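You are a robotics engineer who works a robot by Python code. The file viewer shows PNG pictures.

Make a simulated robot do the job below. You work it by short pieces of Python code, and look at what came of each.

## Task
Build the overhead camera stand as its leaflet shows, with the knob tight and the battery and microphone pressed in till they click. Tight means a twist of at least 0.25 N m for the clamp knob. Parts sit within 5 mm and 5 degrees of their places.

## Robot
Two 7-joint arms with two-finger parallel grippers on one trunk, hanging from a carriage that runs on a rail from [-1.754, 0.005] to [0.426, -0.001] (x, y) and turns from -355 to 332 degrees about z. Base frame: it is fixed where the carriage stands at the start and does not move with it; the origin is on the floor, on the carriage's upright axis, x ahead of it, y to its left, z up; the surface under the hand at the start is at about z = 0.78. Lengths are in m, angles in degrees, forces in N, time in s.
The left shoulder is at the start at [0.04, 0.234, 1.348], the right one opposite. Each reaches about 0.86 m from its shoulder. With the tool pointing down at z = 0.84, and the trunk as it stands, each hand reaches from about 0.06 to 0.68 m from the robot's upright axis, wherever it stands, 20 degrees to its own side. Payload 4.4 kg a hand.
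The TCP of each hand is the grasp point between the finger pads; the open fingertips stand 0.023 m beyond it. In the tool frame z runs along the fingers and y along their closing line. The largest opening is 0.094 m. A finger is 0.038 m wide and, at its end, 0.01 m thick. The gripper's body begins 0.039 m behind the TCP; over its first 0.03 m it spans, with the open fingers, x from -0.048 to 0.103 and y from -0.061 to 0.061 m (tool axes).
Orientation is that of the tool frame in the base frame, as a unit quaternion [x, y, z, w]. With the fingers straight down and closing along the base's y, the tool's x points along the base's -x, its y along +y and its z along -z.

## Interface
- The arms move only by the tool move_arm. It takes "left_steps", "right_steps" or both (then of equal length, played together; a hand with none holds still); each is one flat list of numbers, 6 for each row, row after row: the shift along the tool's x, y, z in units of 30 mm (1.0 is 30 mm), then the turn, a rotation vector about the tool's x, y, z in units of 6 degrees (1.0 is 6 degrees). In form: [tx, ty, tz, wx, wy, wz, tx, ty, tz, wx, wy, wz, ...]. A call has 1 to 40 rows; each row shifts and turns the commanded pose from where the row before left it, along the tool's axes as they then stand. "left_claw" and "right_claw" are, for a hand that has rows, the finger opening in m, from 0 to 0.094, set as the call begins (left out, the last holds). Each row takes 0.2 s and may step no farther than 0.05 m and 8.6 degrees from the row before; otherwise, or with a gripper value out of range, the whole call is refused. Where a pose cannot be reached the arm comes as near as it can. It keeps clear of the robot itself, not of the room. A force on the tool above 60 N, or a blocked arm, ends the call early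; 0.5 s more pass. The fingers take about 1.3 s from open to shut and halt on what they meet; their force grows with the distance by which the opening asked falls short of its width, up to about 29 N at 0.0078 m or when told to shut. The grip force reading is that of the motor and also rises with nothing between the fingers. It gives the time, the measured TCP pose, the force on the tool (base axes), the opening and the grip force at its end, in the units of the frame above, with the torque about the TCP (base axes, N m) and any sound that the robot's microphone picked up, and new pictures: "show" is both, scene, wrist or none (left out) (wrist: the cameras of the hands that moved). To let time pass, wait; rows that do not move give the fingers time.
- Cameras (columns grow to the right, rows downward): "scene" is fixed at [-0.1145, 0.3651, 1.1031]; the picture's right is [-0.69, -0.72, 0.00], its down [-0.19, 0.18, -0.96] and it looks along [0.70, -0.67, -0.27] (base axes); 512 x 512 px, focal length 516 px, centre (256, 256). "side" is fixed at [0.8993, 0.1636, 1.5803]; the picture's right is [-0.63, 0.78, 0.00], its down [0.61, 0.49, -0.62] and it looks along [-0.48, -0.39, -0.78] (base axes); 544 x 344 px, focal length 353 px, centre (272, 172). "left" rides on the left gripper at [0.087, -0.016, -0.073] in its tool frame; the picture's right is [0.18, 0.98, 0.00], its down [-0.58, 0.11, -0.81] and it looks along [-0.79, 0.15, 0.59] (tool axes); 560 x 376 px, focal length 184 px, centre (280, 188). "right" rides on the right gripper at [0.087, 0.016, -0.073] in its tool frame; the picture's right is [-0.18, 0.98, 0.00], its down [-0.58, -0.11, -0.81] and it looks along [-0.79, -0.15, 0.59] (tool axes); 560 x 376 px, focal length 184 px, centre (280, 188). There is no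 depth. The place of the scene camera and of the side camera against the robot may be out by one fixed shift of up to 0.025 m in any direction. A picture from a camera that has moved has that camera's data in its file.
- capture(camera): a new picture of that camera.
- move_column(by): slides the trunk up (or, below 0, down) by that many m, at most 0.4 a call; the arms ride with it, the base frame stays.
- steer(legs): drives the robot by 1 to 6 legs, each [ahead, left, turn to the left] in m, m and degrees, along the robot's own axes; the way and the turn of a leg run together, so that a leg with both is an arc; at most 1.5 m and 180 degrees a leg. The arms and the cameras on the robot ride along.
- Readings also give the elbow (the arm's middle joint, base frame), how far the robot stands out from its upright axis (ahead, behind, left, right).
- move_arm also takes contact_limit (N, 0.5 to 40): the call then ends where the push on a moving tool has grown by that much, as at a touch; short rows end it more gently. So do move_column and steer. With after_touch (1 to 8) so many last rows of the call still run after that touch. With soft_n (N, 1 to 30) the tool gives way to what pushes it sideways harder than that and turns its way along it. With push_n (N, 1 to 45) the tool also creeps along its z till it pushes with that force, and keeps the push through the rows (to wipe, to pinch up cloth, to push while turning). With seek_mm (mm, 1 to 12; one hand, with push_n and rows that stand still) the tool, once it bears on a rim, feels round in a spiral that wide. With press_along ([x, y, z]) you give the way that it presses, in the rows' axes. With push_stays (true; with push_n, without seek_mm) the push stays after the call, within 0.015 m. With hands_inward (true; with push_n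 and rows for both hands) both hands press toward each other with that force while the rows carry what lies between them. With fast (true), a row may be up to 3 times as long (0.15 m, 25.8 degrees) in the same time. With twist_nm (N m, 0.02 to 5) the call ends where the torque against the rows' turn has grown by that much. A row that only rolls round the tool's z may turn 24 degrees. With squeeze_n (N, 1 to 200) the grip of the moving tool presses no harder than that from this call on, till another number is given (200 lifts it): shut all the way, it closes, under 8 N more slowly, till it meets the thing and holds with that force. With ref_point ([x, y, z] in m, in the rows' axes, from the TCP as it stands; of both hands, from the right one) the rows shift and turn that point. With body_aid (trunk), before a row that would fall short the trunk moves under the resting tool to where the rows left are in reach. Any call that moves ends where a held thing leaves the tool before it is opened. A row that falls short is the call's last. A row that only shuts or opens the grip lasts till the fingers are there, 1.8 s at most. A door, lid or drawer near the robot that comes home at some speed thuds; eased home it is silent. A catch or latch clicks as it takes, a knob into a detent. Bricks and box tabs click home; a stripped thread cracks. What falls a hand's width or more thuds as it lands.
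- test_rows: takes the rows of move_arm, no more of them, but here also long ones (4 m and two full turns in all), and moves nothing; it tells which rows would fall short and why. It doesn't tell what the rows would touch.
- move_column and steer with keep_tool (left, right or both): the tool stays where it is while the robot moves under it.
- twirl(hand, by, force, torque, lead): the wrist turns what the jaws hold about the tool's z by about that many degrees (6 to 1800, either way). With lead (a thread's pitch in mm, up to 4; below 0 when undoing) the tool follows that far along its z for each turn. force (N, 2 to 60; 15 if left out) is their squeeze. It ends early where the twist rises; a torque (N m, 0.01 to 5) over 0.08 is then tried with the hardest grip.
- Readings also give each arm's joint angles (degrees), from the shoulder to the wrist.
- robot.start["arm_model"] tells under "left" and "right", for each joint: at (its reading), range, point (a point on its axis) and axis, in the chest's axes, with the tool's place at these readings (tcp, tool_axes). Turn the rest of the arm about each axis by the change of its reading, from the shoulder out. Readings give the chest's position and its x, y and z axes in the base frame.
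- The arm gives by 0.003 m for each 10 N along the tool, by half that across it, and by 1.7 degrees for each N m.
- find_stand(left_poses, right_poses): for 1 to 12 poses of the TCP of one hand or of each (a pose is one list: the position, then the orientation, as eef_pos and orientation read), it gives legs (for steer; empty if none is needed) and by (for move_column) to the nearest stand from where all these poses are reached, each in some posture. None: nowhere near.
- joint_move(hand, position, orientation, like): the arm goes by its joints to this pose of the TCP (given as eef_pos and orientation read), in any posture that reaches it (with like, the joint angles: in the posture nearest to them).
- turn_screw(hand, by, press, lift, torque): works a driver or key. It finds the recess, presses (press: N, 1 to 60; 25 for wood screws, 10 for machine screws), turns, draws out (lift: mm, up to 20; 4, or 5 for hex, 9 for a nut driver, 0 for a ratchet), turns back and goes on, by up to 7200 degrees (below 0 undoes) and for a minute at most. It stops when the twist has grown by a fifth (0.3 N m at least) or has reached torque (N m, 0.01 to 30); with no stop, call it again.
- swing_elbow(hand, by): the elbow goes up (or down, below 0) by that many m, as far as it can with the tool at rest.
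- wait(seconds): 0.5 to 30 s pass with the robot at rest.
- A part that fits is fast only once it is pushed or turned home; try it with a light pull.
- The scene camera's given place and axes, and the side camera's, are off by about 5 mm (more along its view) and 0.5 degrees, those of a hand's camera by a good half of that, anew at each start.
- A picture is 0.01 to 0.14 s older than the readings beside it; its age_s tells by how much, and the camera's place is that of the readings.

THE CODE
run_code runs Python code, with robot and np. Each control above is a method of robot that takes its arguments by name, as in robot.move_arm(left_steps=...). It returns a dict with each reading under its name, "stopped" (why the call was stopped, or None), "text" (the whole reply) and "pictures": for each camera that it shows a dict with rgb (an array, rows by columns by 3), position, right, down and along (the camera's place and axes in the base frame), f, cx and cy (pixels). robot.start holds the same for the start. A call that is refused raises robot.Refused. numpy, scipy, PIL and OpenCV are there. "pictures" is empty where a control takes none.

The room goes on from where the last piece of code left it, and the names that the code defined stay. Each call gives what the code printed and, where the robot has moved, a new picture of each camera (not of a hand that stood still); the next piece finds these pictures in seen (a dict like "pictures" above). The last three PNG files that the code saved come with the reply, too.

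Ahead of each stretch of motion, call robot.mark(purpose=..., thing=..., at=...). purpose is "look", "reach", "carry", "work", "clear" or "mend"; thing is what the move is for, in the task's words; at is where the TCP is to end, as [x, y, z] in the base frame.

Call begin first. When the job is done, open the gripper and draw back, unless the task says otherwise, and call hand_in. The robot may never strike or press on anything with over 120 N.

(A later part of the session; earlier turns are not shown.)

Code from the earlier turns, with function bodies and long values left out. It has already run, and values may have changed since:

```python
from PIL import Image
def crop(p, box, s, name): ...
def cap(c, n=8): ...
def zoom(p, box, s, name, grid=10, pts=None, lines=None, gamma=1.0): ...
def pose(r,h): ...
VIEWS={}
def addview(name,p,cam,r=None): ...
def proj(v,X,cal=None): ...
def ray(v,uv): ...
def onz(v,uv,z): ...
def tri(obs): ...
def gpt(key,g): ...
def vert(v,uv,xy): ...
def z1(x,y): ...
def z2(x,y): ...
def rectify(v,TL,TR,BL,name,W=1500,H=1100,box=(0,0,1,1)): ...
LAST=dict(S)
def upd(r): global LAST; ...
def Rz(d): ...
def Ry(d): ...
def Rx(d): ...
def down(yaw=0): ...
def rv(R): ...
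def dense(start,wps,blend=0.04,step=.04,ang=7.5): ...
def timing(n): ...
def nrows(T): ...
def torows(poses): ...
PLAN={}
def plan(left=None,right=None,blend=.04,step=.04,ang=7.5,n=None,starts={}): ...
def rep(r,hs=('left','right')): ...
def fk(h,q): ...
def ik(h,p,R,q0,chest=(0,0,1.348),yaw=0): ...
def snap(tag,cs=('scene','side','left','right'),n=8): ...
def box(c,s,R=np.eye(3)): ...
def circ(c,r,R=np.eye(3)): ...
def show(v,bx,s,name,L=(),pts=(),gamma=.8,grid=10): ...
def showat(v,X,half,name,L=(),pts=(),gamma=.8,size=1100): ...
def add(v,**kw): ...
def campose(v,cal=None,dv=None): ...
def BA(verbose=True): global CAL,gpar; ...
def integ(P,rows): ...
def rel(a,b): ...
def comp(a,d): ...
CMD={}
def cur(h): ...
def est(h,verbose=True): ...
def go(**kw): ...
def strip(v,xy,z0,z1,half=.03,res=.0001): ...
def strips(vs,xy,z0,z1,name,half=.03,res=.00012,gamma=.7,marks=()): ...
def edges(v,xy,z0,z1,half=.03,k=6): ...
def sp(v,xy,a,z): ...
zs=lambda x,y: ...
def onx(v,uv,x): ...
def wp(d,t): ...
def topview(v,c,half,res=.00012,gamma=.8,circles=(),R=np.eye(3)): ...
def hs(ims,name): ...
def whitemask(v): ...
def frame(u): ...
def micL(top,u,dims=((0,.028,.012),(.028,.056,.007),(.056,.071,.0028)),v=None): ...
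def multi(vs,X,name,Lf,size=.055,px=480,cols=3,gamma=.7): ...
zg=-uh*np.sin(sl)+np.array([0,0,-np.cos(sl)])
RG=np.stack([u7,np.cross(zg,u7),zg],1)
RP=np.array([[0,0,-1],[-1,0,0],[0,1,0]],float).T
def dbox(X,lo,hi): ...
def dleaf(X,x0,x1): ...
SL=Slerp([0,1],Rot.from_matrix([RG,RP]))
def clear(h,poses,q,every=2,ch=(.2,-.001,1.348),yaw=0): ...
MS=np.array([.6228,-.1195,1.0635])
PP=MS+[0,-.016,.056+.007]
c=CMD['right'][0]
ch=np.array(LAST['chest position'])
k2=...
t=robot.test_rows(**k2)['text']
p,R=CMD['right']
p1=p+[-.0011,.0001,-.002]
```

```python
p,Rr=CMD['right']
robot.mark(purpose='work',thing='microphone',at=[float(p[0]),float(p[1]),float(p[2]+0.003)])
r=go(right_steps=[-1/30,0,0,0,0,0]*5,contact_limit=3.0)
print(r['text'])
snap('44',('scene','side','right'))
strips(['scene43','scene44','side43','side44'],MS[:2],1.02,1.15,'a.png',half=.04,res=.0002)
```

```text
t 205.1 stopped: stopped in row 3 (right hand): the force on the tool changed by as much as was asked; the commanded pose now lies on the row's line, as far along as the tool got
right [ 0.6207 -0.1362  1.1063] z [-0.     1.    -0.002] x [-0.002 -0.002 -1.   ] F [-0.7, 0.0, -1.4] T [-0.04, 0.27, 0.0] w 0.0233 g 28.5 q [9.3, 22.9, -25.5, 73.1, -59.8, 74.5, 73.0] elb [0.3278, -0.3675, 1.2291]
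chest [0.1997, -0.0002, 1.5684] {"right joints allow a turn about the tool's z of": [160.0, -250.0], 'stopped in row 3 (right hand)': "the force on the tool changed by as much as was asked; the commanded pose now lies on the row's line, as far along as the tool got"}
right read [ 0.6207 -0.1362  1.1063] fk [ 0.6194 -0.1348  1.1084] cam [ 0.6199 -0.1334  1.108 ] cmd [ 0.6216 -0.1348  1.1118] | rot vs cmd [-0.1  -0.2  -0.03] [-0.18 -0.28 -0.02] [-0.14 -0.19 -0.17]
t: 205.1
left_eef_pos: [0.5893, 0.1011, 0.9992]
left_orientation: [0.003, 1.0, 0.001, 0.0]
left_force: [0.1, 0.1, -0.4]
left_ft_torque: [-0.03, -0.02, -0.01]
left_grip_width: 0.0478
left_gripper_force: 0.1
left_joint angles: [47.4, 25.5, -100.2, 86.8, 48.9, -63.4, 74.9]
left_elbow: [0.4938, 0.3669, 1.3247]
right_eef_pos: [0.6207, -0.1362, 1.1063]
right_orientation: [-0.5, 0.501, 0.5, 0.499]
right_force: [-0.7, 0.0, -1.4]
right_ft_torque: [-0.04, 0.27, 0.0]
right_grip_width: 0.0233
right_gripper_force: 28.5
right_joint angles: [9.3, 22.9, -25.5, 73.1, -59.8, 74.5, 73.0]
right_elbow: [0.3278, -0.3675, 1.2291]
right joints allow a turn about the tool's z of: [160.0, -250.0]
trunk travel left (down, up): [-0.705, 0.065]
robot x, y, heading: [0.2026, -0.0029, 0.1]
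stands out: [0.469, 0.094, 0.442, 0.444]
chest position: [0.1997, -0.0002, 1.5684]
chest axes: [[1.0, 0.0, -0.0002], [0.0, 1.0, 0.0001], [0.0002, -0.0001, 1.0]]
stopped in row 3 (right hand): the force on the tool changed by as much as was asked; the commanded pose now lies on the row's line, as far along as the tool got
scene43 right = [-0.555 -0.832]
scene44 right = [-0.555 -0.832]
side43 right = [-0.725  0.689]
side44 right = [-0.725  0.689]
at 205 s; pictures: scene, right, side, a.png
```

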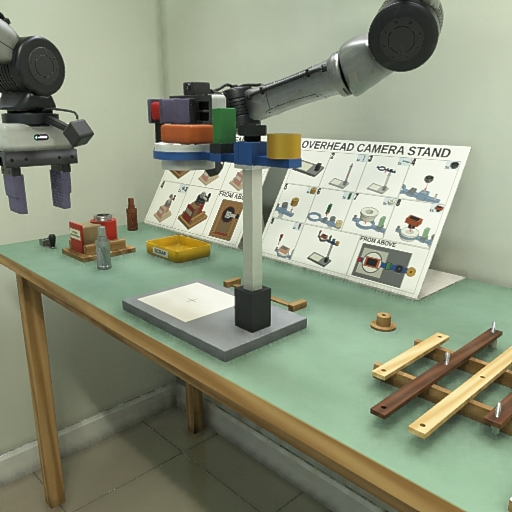

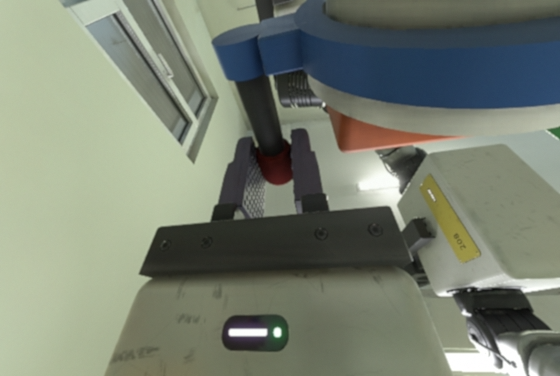

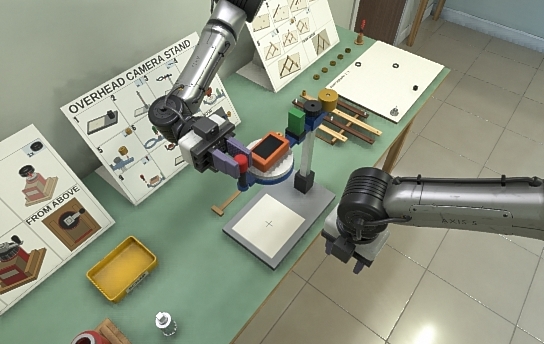

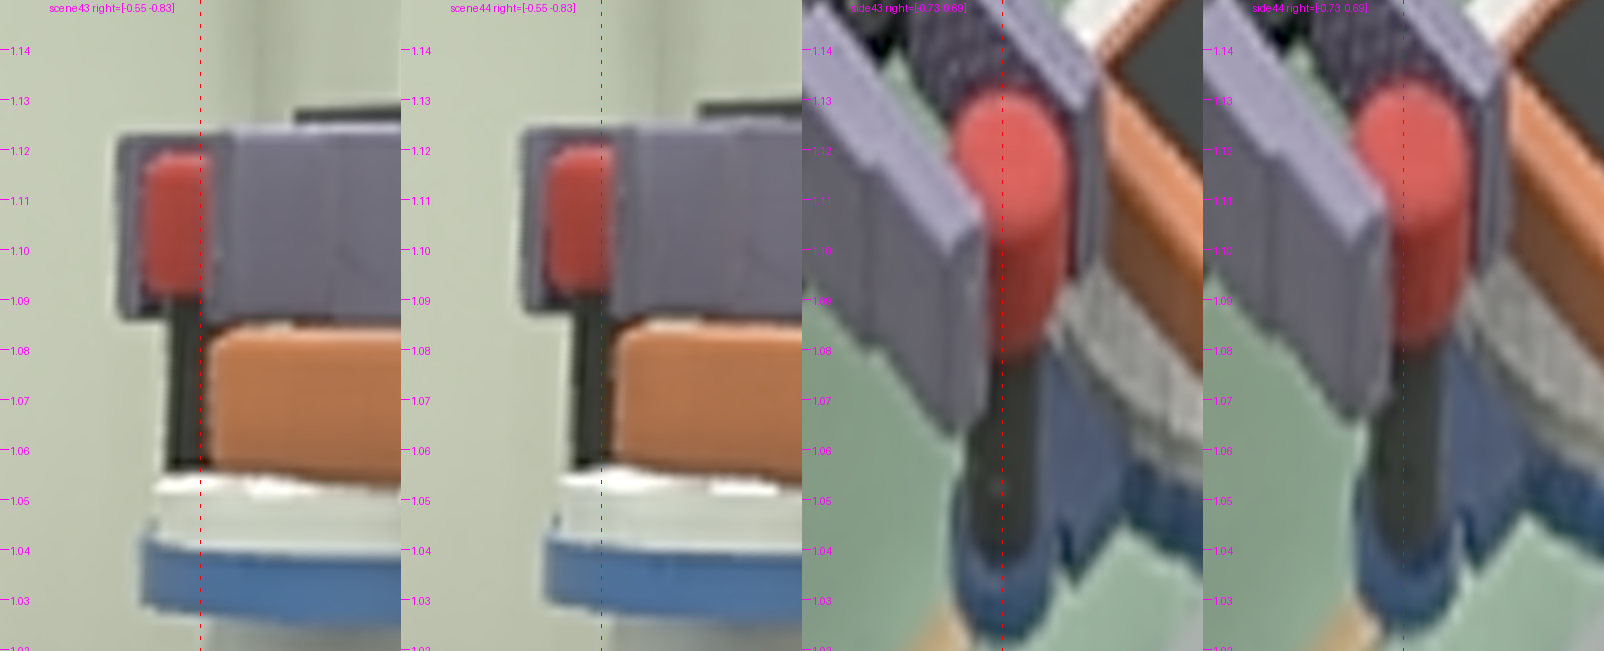

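```python
ims=[]
for v in ('right43','right44'):
    a=np.clip(VIEWS[v]['rgb'],0,255)[10:130,200:330]
    a=(255*(a/255)**.6).astype(np.uint8)
    ims.append(np.array(Image.fromarray(a).resize((780,720),Image.BICUBIC)))
Image.fromarray(np.hstack(ims)).save('a.png')
p,Rr=CMD['right']; print(p)
k=plan(right=[(p+[0,-.09,.004],RP)],step=.025); print(robot.test_rows(**k)['text'])
```

```text
[ 0.62   -0.1348  1.1076]
every row is in reach
at 205 s; pictures: scene, side, a.png
```

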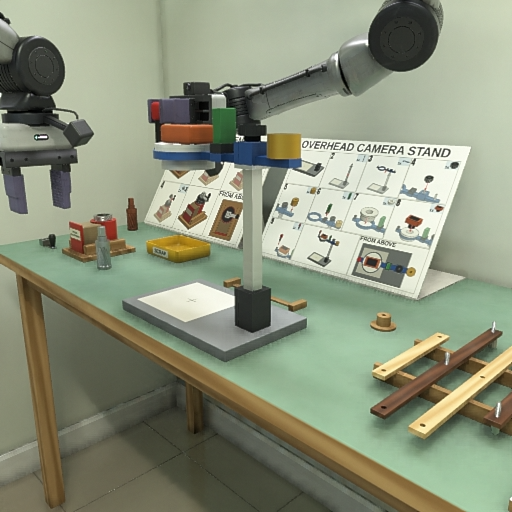

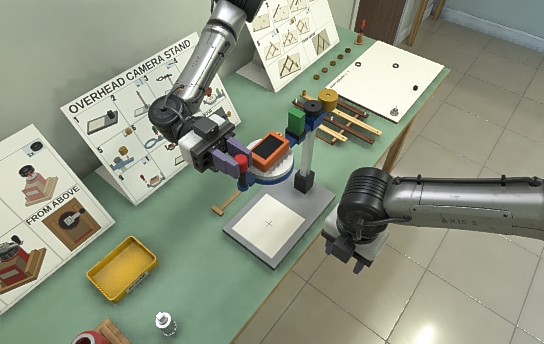

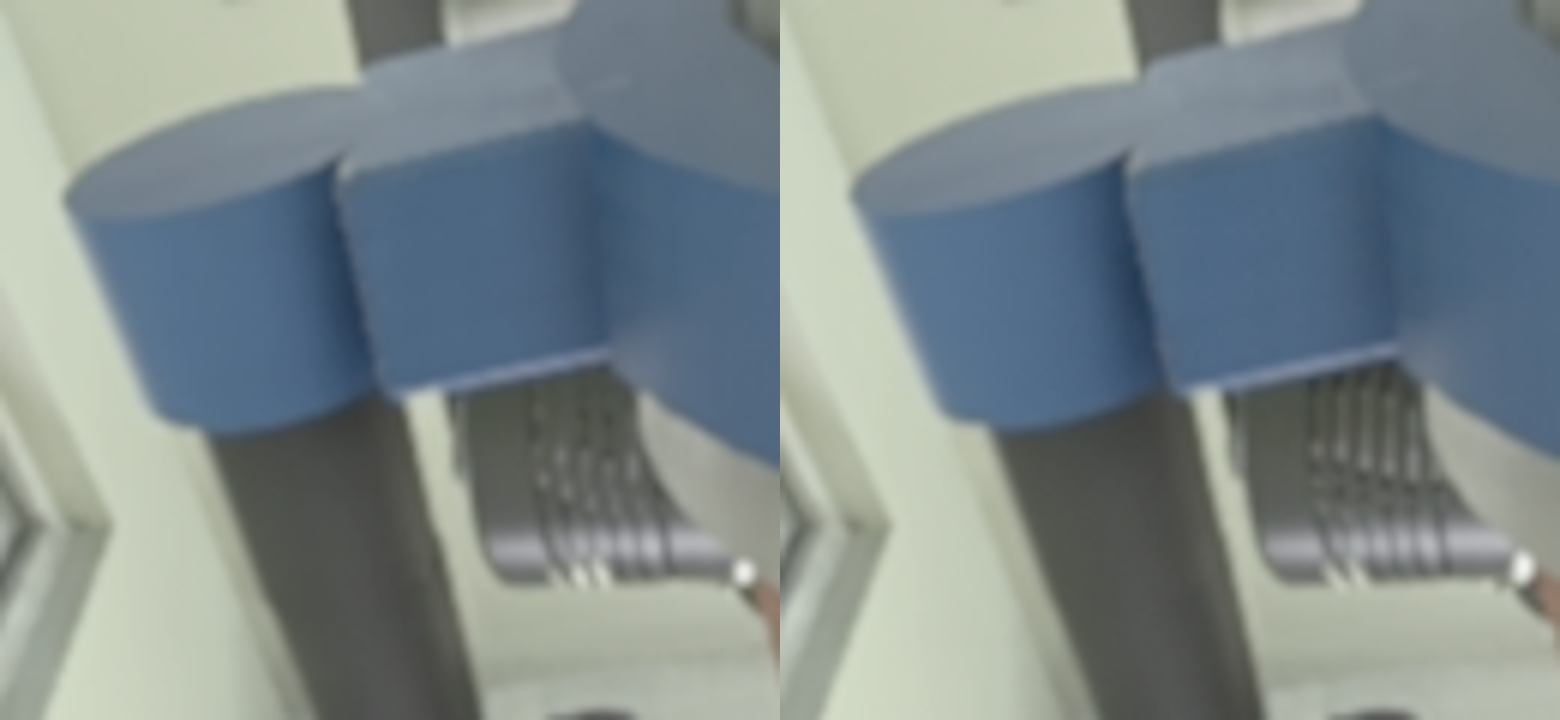

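```python
p,Rr=CMD['right']
tgt=p+[0.0,-.11,.02]
robot.mark(purpose='clear',thing='microphone',at=[float(x) for x in tgt])
r=go(right_steps=[0]*6,right_claw=.036)
if r['right_grip_width']>.032 and not r['stopped']:
    k=plan(right=[(p+[0.001,-.04,.004],RP),(tgt,RP)],step=.025,blend=.02)
    print(robot.test_rows(**k)['text'])
    r=go(**k)
print(r['text'])
snap('45',('scene','side','right','left'))
strips(['scene43','scene45','side43','side45'],MS[:2],1.02,1.15,'a.png',half=.04,res=.0002)
```

```text
t 205.9 stopped: None
right [ 0.6212 -0.1364  1.1064] z [ 0.001  1.    -0.001] x [-0.001 -0.001 -1.   ] F [0.0, 0.3, 1.1] T [0.0, -0.01, -0.02] w 0.0364 g 0.1 q [9.4, 22.9, -25.5, 73.0, -59.7, 74.6, 73.0] elb [0.3278, -0.3675, 1.2291]
chest [0.1998, -0.0002, 1.5684] {'left_mean force': [-0.04, -0.11, -0.05], 'right_mean force': [-0.52, 0.28, -0.45], "right joints allow a turn about the tool's z of": [160.0, -250.0]}
right read [ 0.6212 -0.1364  1.1064] fk [ 0.6202 -0.1351  1.1089] cam [ 0.6204 -0.1336  1.1082] cmd [ 0.62   -0.1348  1.1076] | rot vs cmd [ 0.1  -0.03 -0.01] [ 0.04 -0.06  0.08] [ 0.04  0.02 -0.07]
every row is in reach
t 207.8 stopped: None
right [ 0.6216 -0.2452  1.1264] z [-0.     1.    -0.002] x [-0.002 -0.002 -1.   ] F [-0.3, 0.0, 0.4] T [0.02, 0.02, -0.01] w 0.0364 g 0.1 q [9.2, 32.2, -21.3, 70.7, -52.6, 83.5, 71.5] elb [0.3221, -0.4259, 1.2541]
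chest [0.1998, -0.0002, 1.5684] {"right joints allow a turn about the tool's z of": [150.0, -250.0]}
right read [ 0.6216 -0.2452  1.1264] fk [ 0.6201 -0.2447  1.1279] cam [ 0.6227 -0.2438  1.1282] cmd [ 0.62   -0.2448  1.1276] | rot vs cmd [-0.11  0.11 -0.  ] [-0.07  0.03  0.08] [-0.12  0.11 -0.12]
t: 207.8
left_eef_pos: [0.5895, 0.1011, 0.9992]
left_orientation: [0.003, 1.0, 0.001, 0.0]
left_force: [-1.0, -0.3, -0.4]
left_ft_torque: [0.03, -0.02, 0.0]
left_grip_width: 0.0478
left_gripper_force: 0.2
left_joint angles: [47.4, 25.5, -100.2, 86.8, 48.9, -63.4, 74.9]
left_elbow: [0.4938, 0.3669, 1.3247]
right_eef_pos: [0.6216, -0.2452, 1.1264]
right_orientation: [-0.5, 0.501, 0.5, 0.499]
right_force: [-0.3, 0.0, 0.4]
right_ft_torque: [0.02, 0.02, -0.01]
right_grip_width: 0.0364
right_gripper_force: 0.1
right_joint angles: [9.2, 32.2, -21.3, 70.7, -52.6, 83.5, 71.5]
right_elbow: [0.3221, -0.4259, 1.2541]
right joints allow a turn about the tool's z of: [150.0, -250.0]
trunk travel left (down, up): [-0.705, 0.065]
robot x, y, heading: [0.2026, -0.0029, 0.1]
stands out: [0.47, 0.094, 0.442, 0.502]
chest position: [0.1998, -0.0002, 1.5684]
chest axes: [[1.0, 0.0001, 0.0], [-0.0001, 1.0, 0.0], [0.0, 0.0, 1.0]]
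scene43 right = [-0.555 -0.832]
scene45 right = [-0.555 -0.832]
side43 right = [-0.725  0.689]
side45 right = [-0.725  0.689]
at 208 s; pictures: scene, right, side, a.png
```

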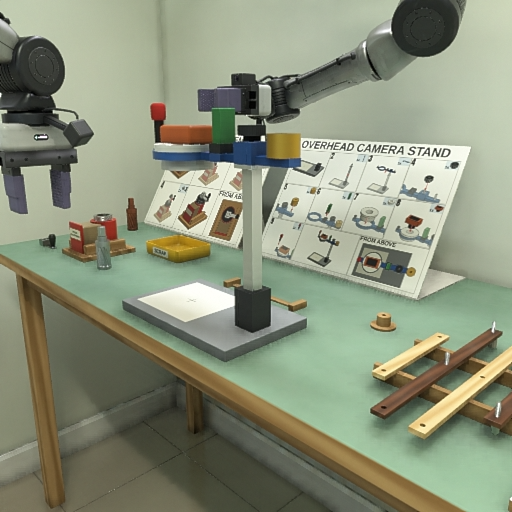

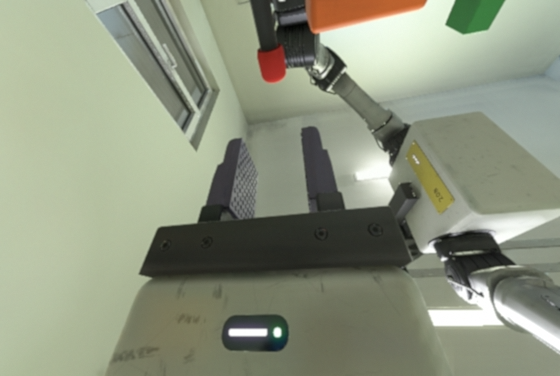

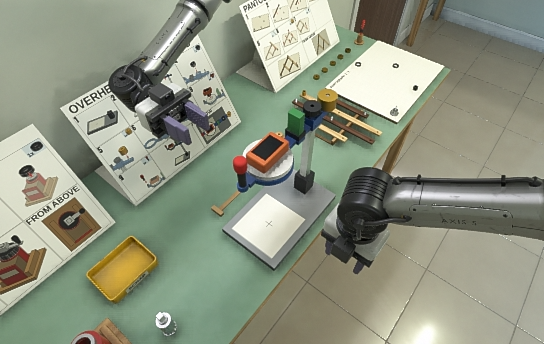

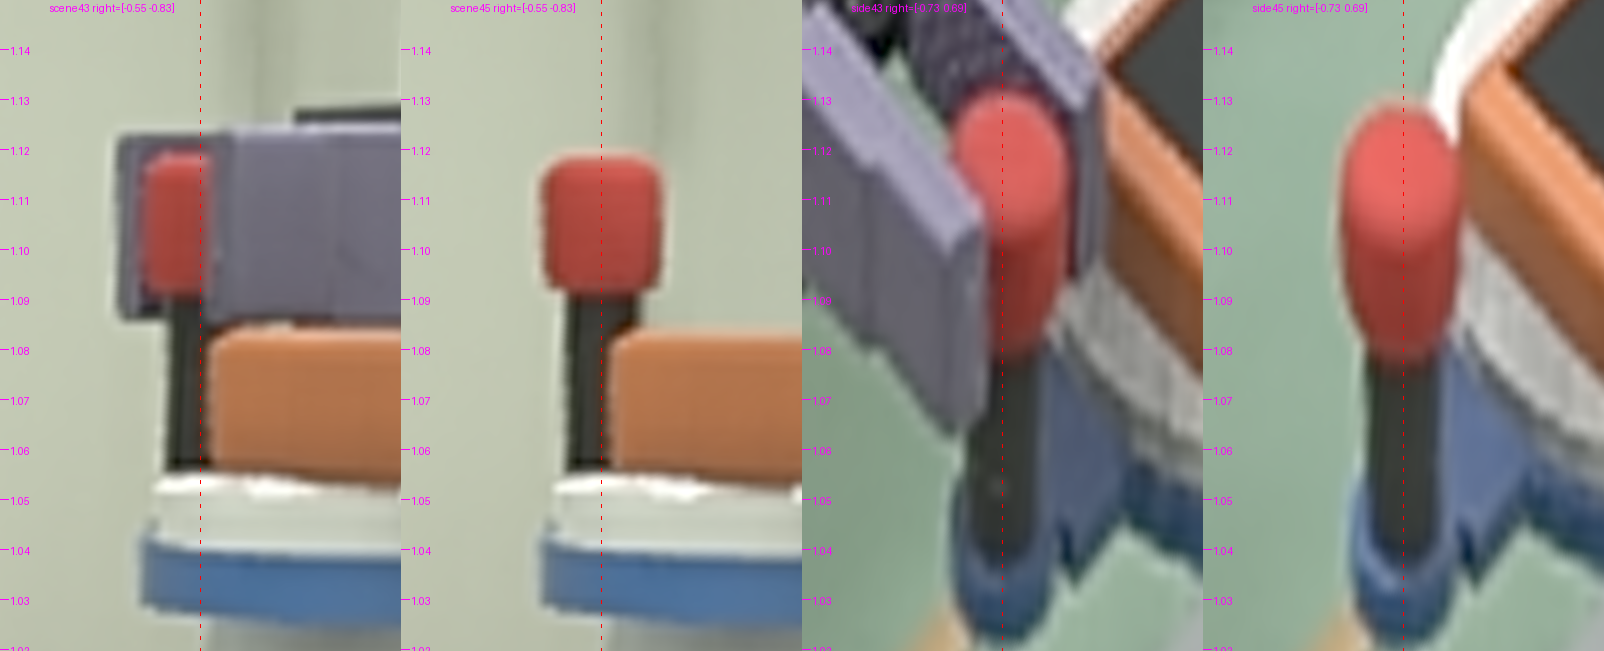

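```python
print(list(VIEWS.keys())[:30])
def crop(v,bx,s,g=.8):
    a=np.clip(VIEWS[v]['rgb'] if isinstance(v,str) else v,0,255)[bx[1]:bx[3],bx[0]:bx[2]]
    a=(255*(a/255.)**g).astype(np.uint8)
    return np.array(Image.fromarray(a).resize((int(a.shape[1]*s),int(a.shape[0]*s)),Image.BICUBIC))
A=crop('scene45',(110,90,480,370),3); B=crop('side45',(205,75,355,285),4)
Image.fromarray(np.hstack([A,B])).save('a.png')
S=robot.start['pictures']; print(S.keys())
if 'scene' in S: Image.fromarray(np.hstack([crop(S['scene']['rgb'],(0,0,512,512),1.6,1),crop('scene45',(0,0,512,512),1.6,1)])).save('b.png')
s0=S['side']['rgb'] if 'side' in S else VIEWS[[k for k in VIEWS if k.startswith('side')][0]]['rgb']
Image.fromarray(np.hstack([crop(s0,(0,0,544,344),1.6,1),crop('side45',(0,0,544,344),1.6,1)])).save('c.png')
```

```text
['scene0', 'side0', 'left0', 'right0', 'scene1', 'side1', 'left1', 'right1', 'leftT', 'rightT', 'right2', 'scene2', 'side2', 'scene3', 'side3', 'left3', 'right3', 'scene4', 'side4', 'left4', 'right4', 'scene5', 'side5', 'left5', 'right5', 'scene6', 'side6', 'left6', 'right6', 'scene7']
dict_keys(['scene', 'right', 'left', 'side'])
at 208 s; pictures: a.png, b.png, c.png
```

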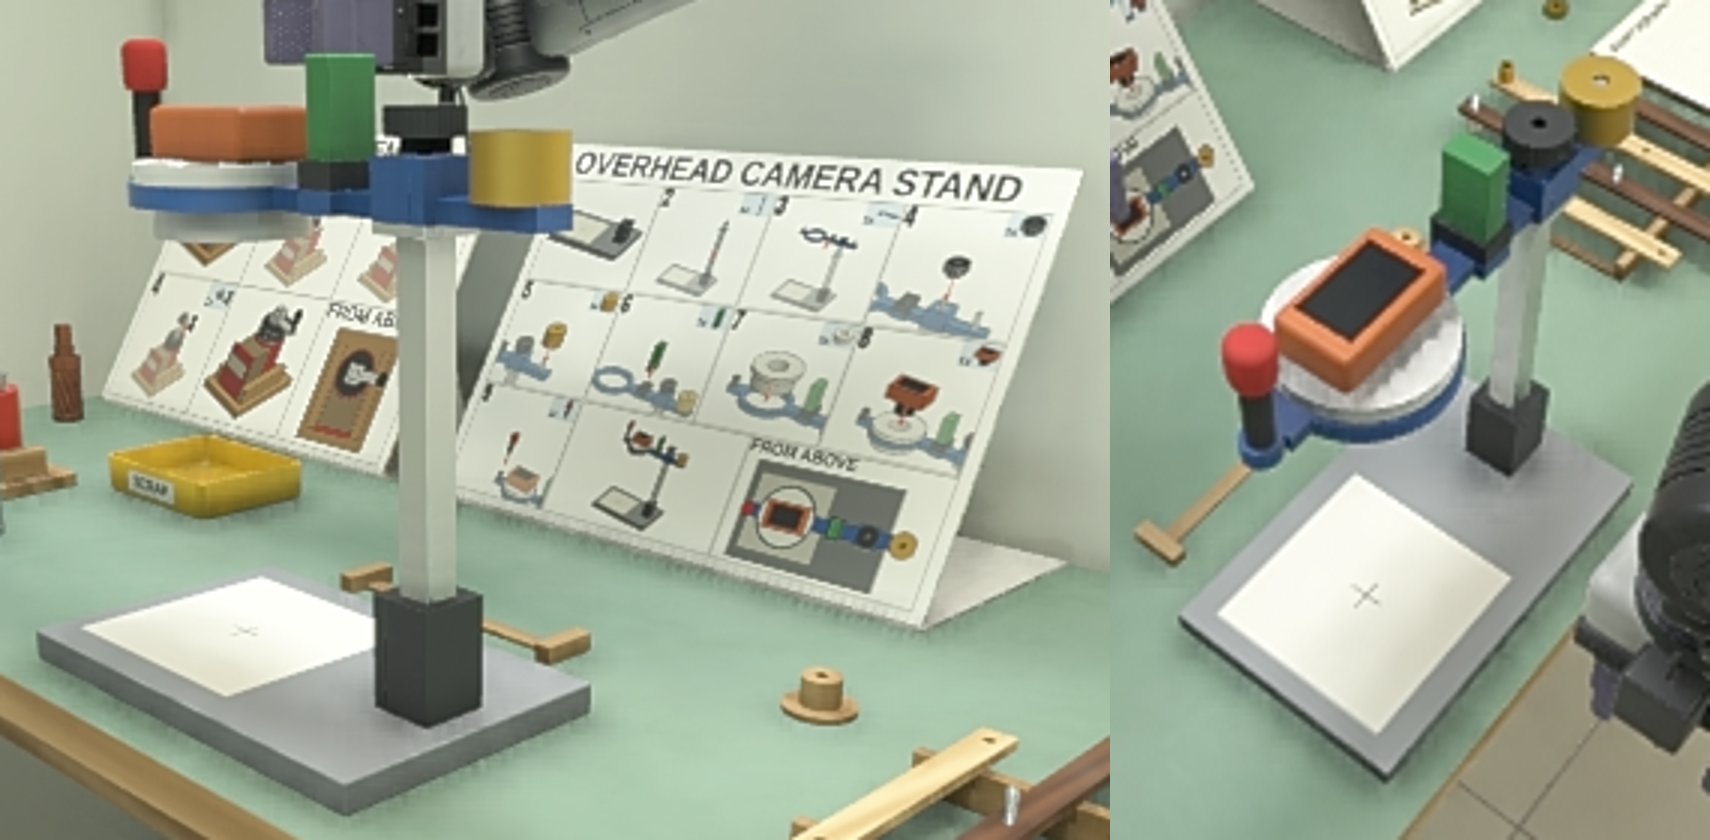

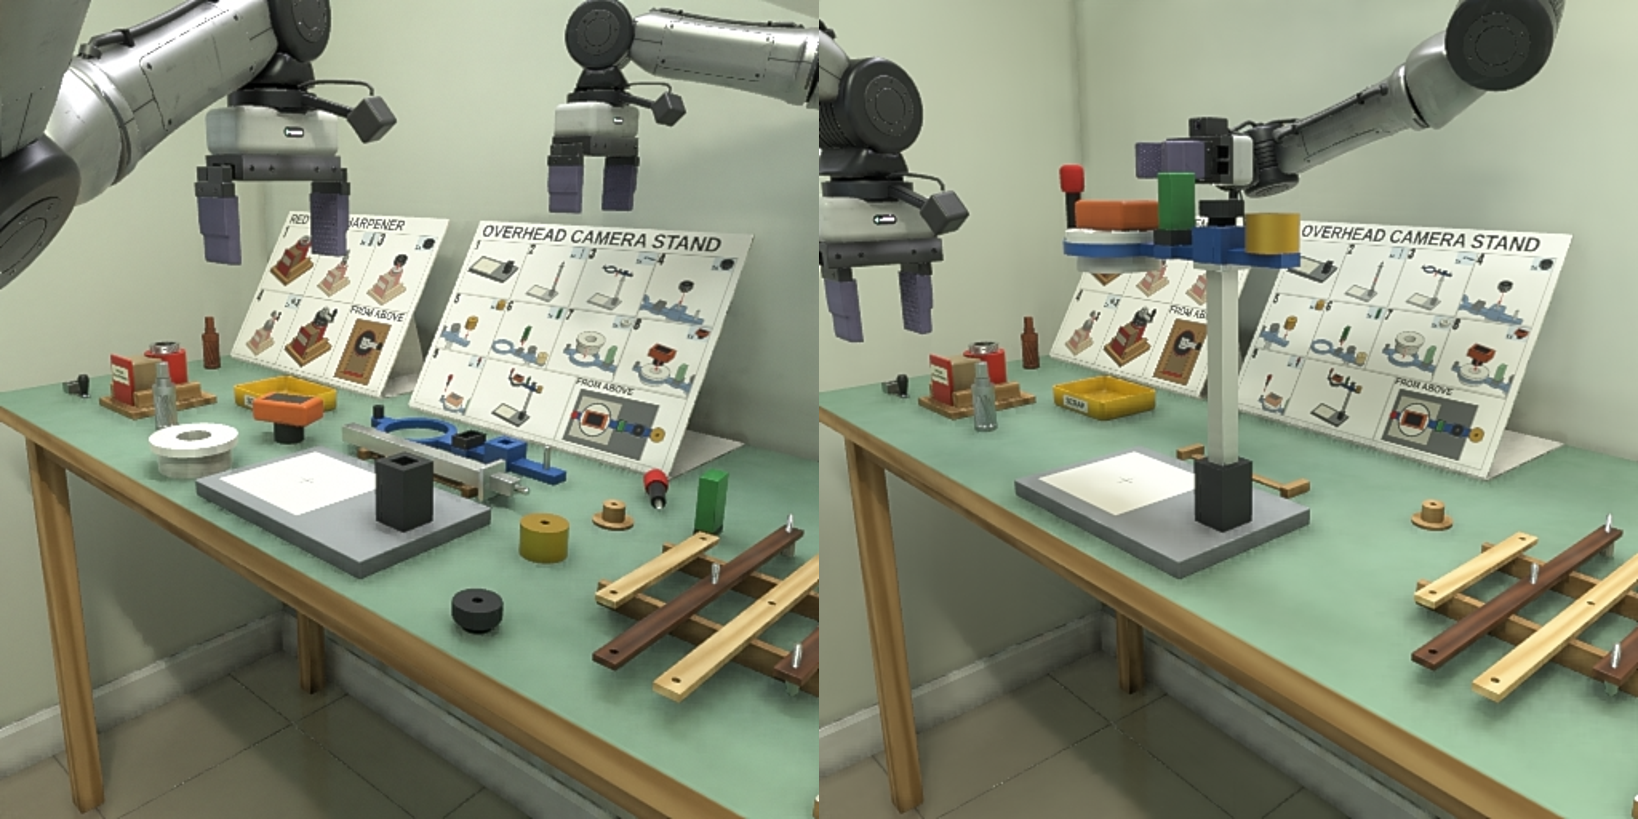

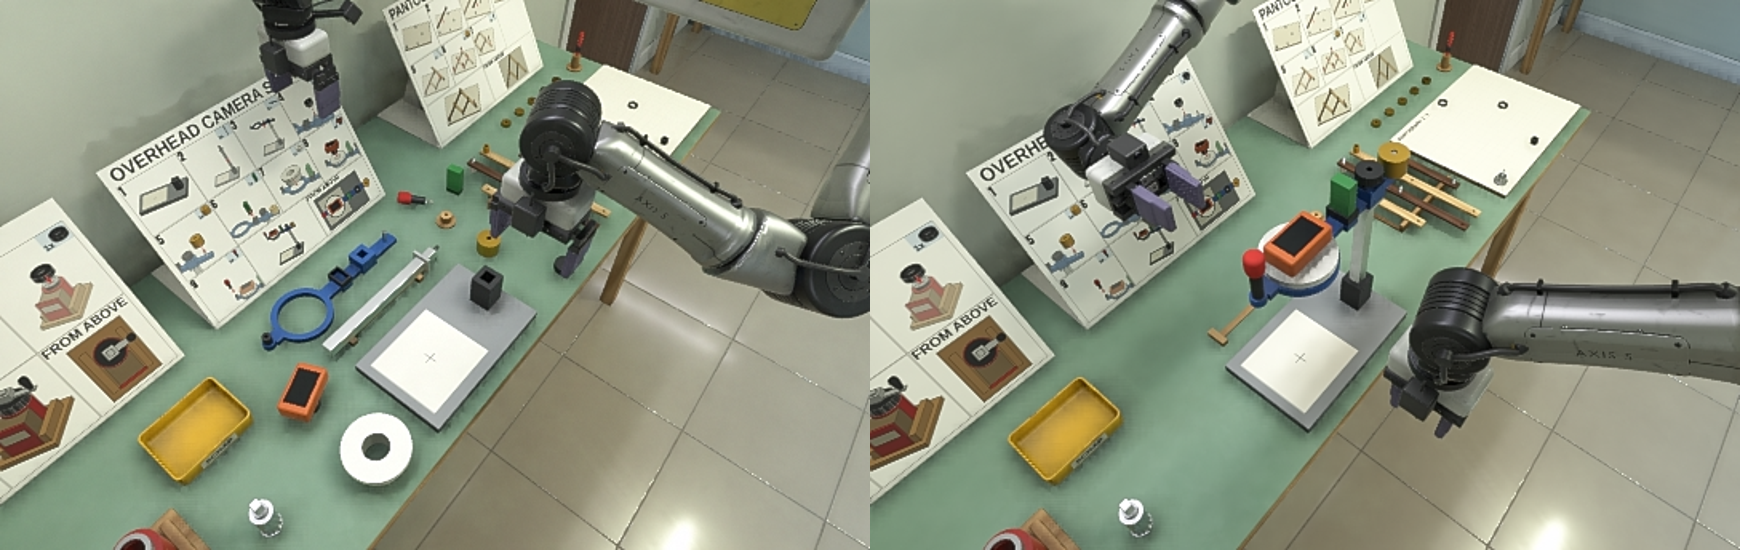

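Request:
hand_in()

```text
Handed in.
```

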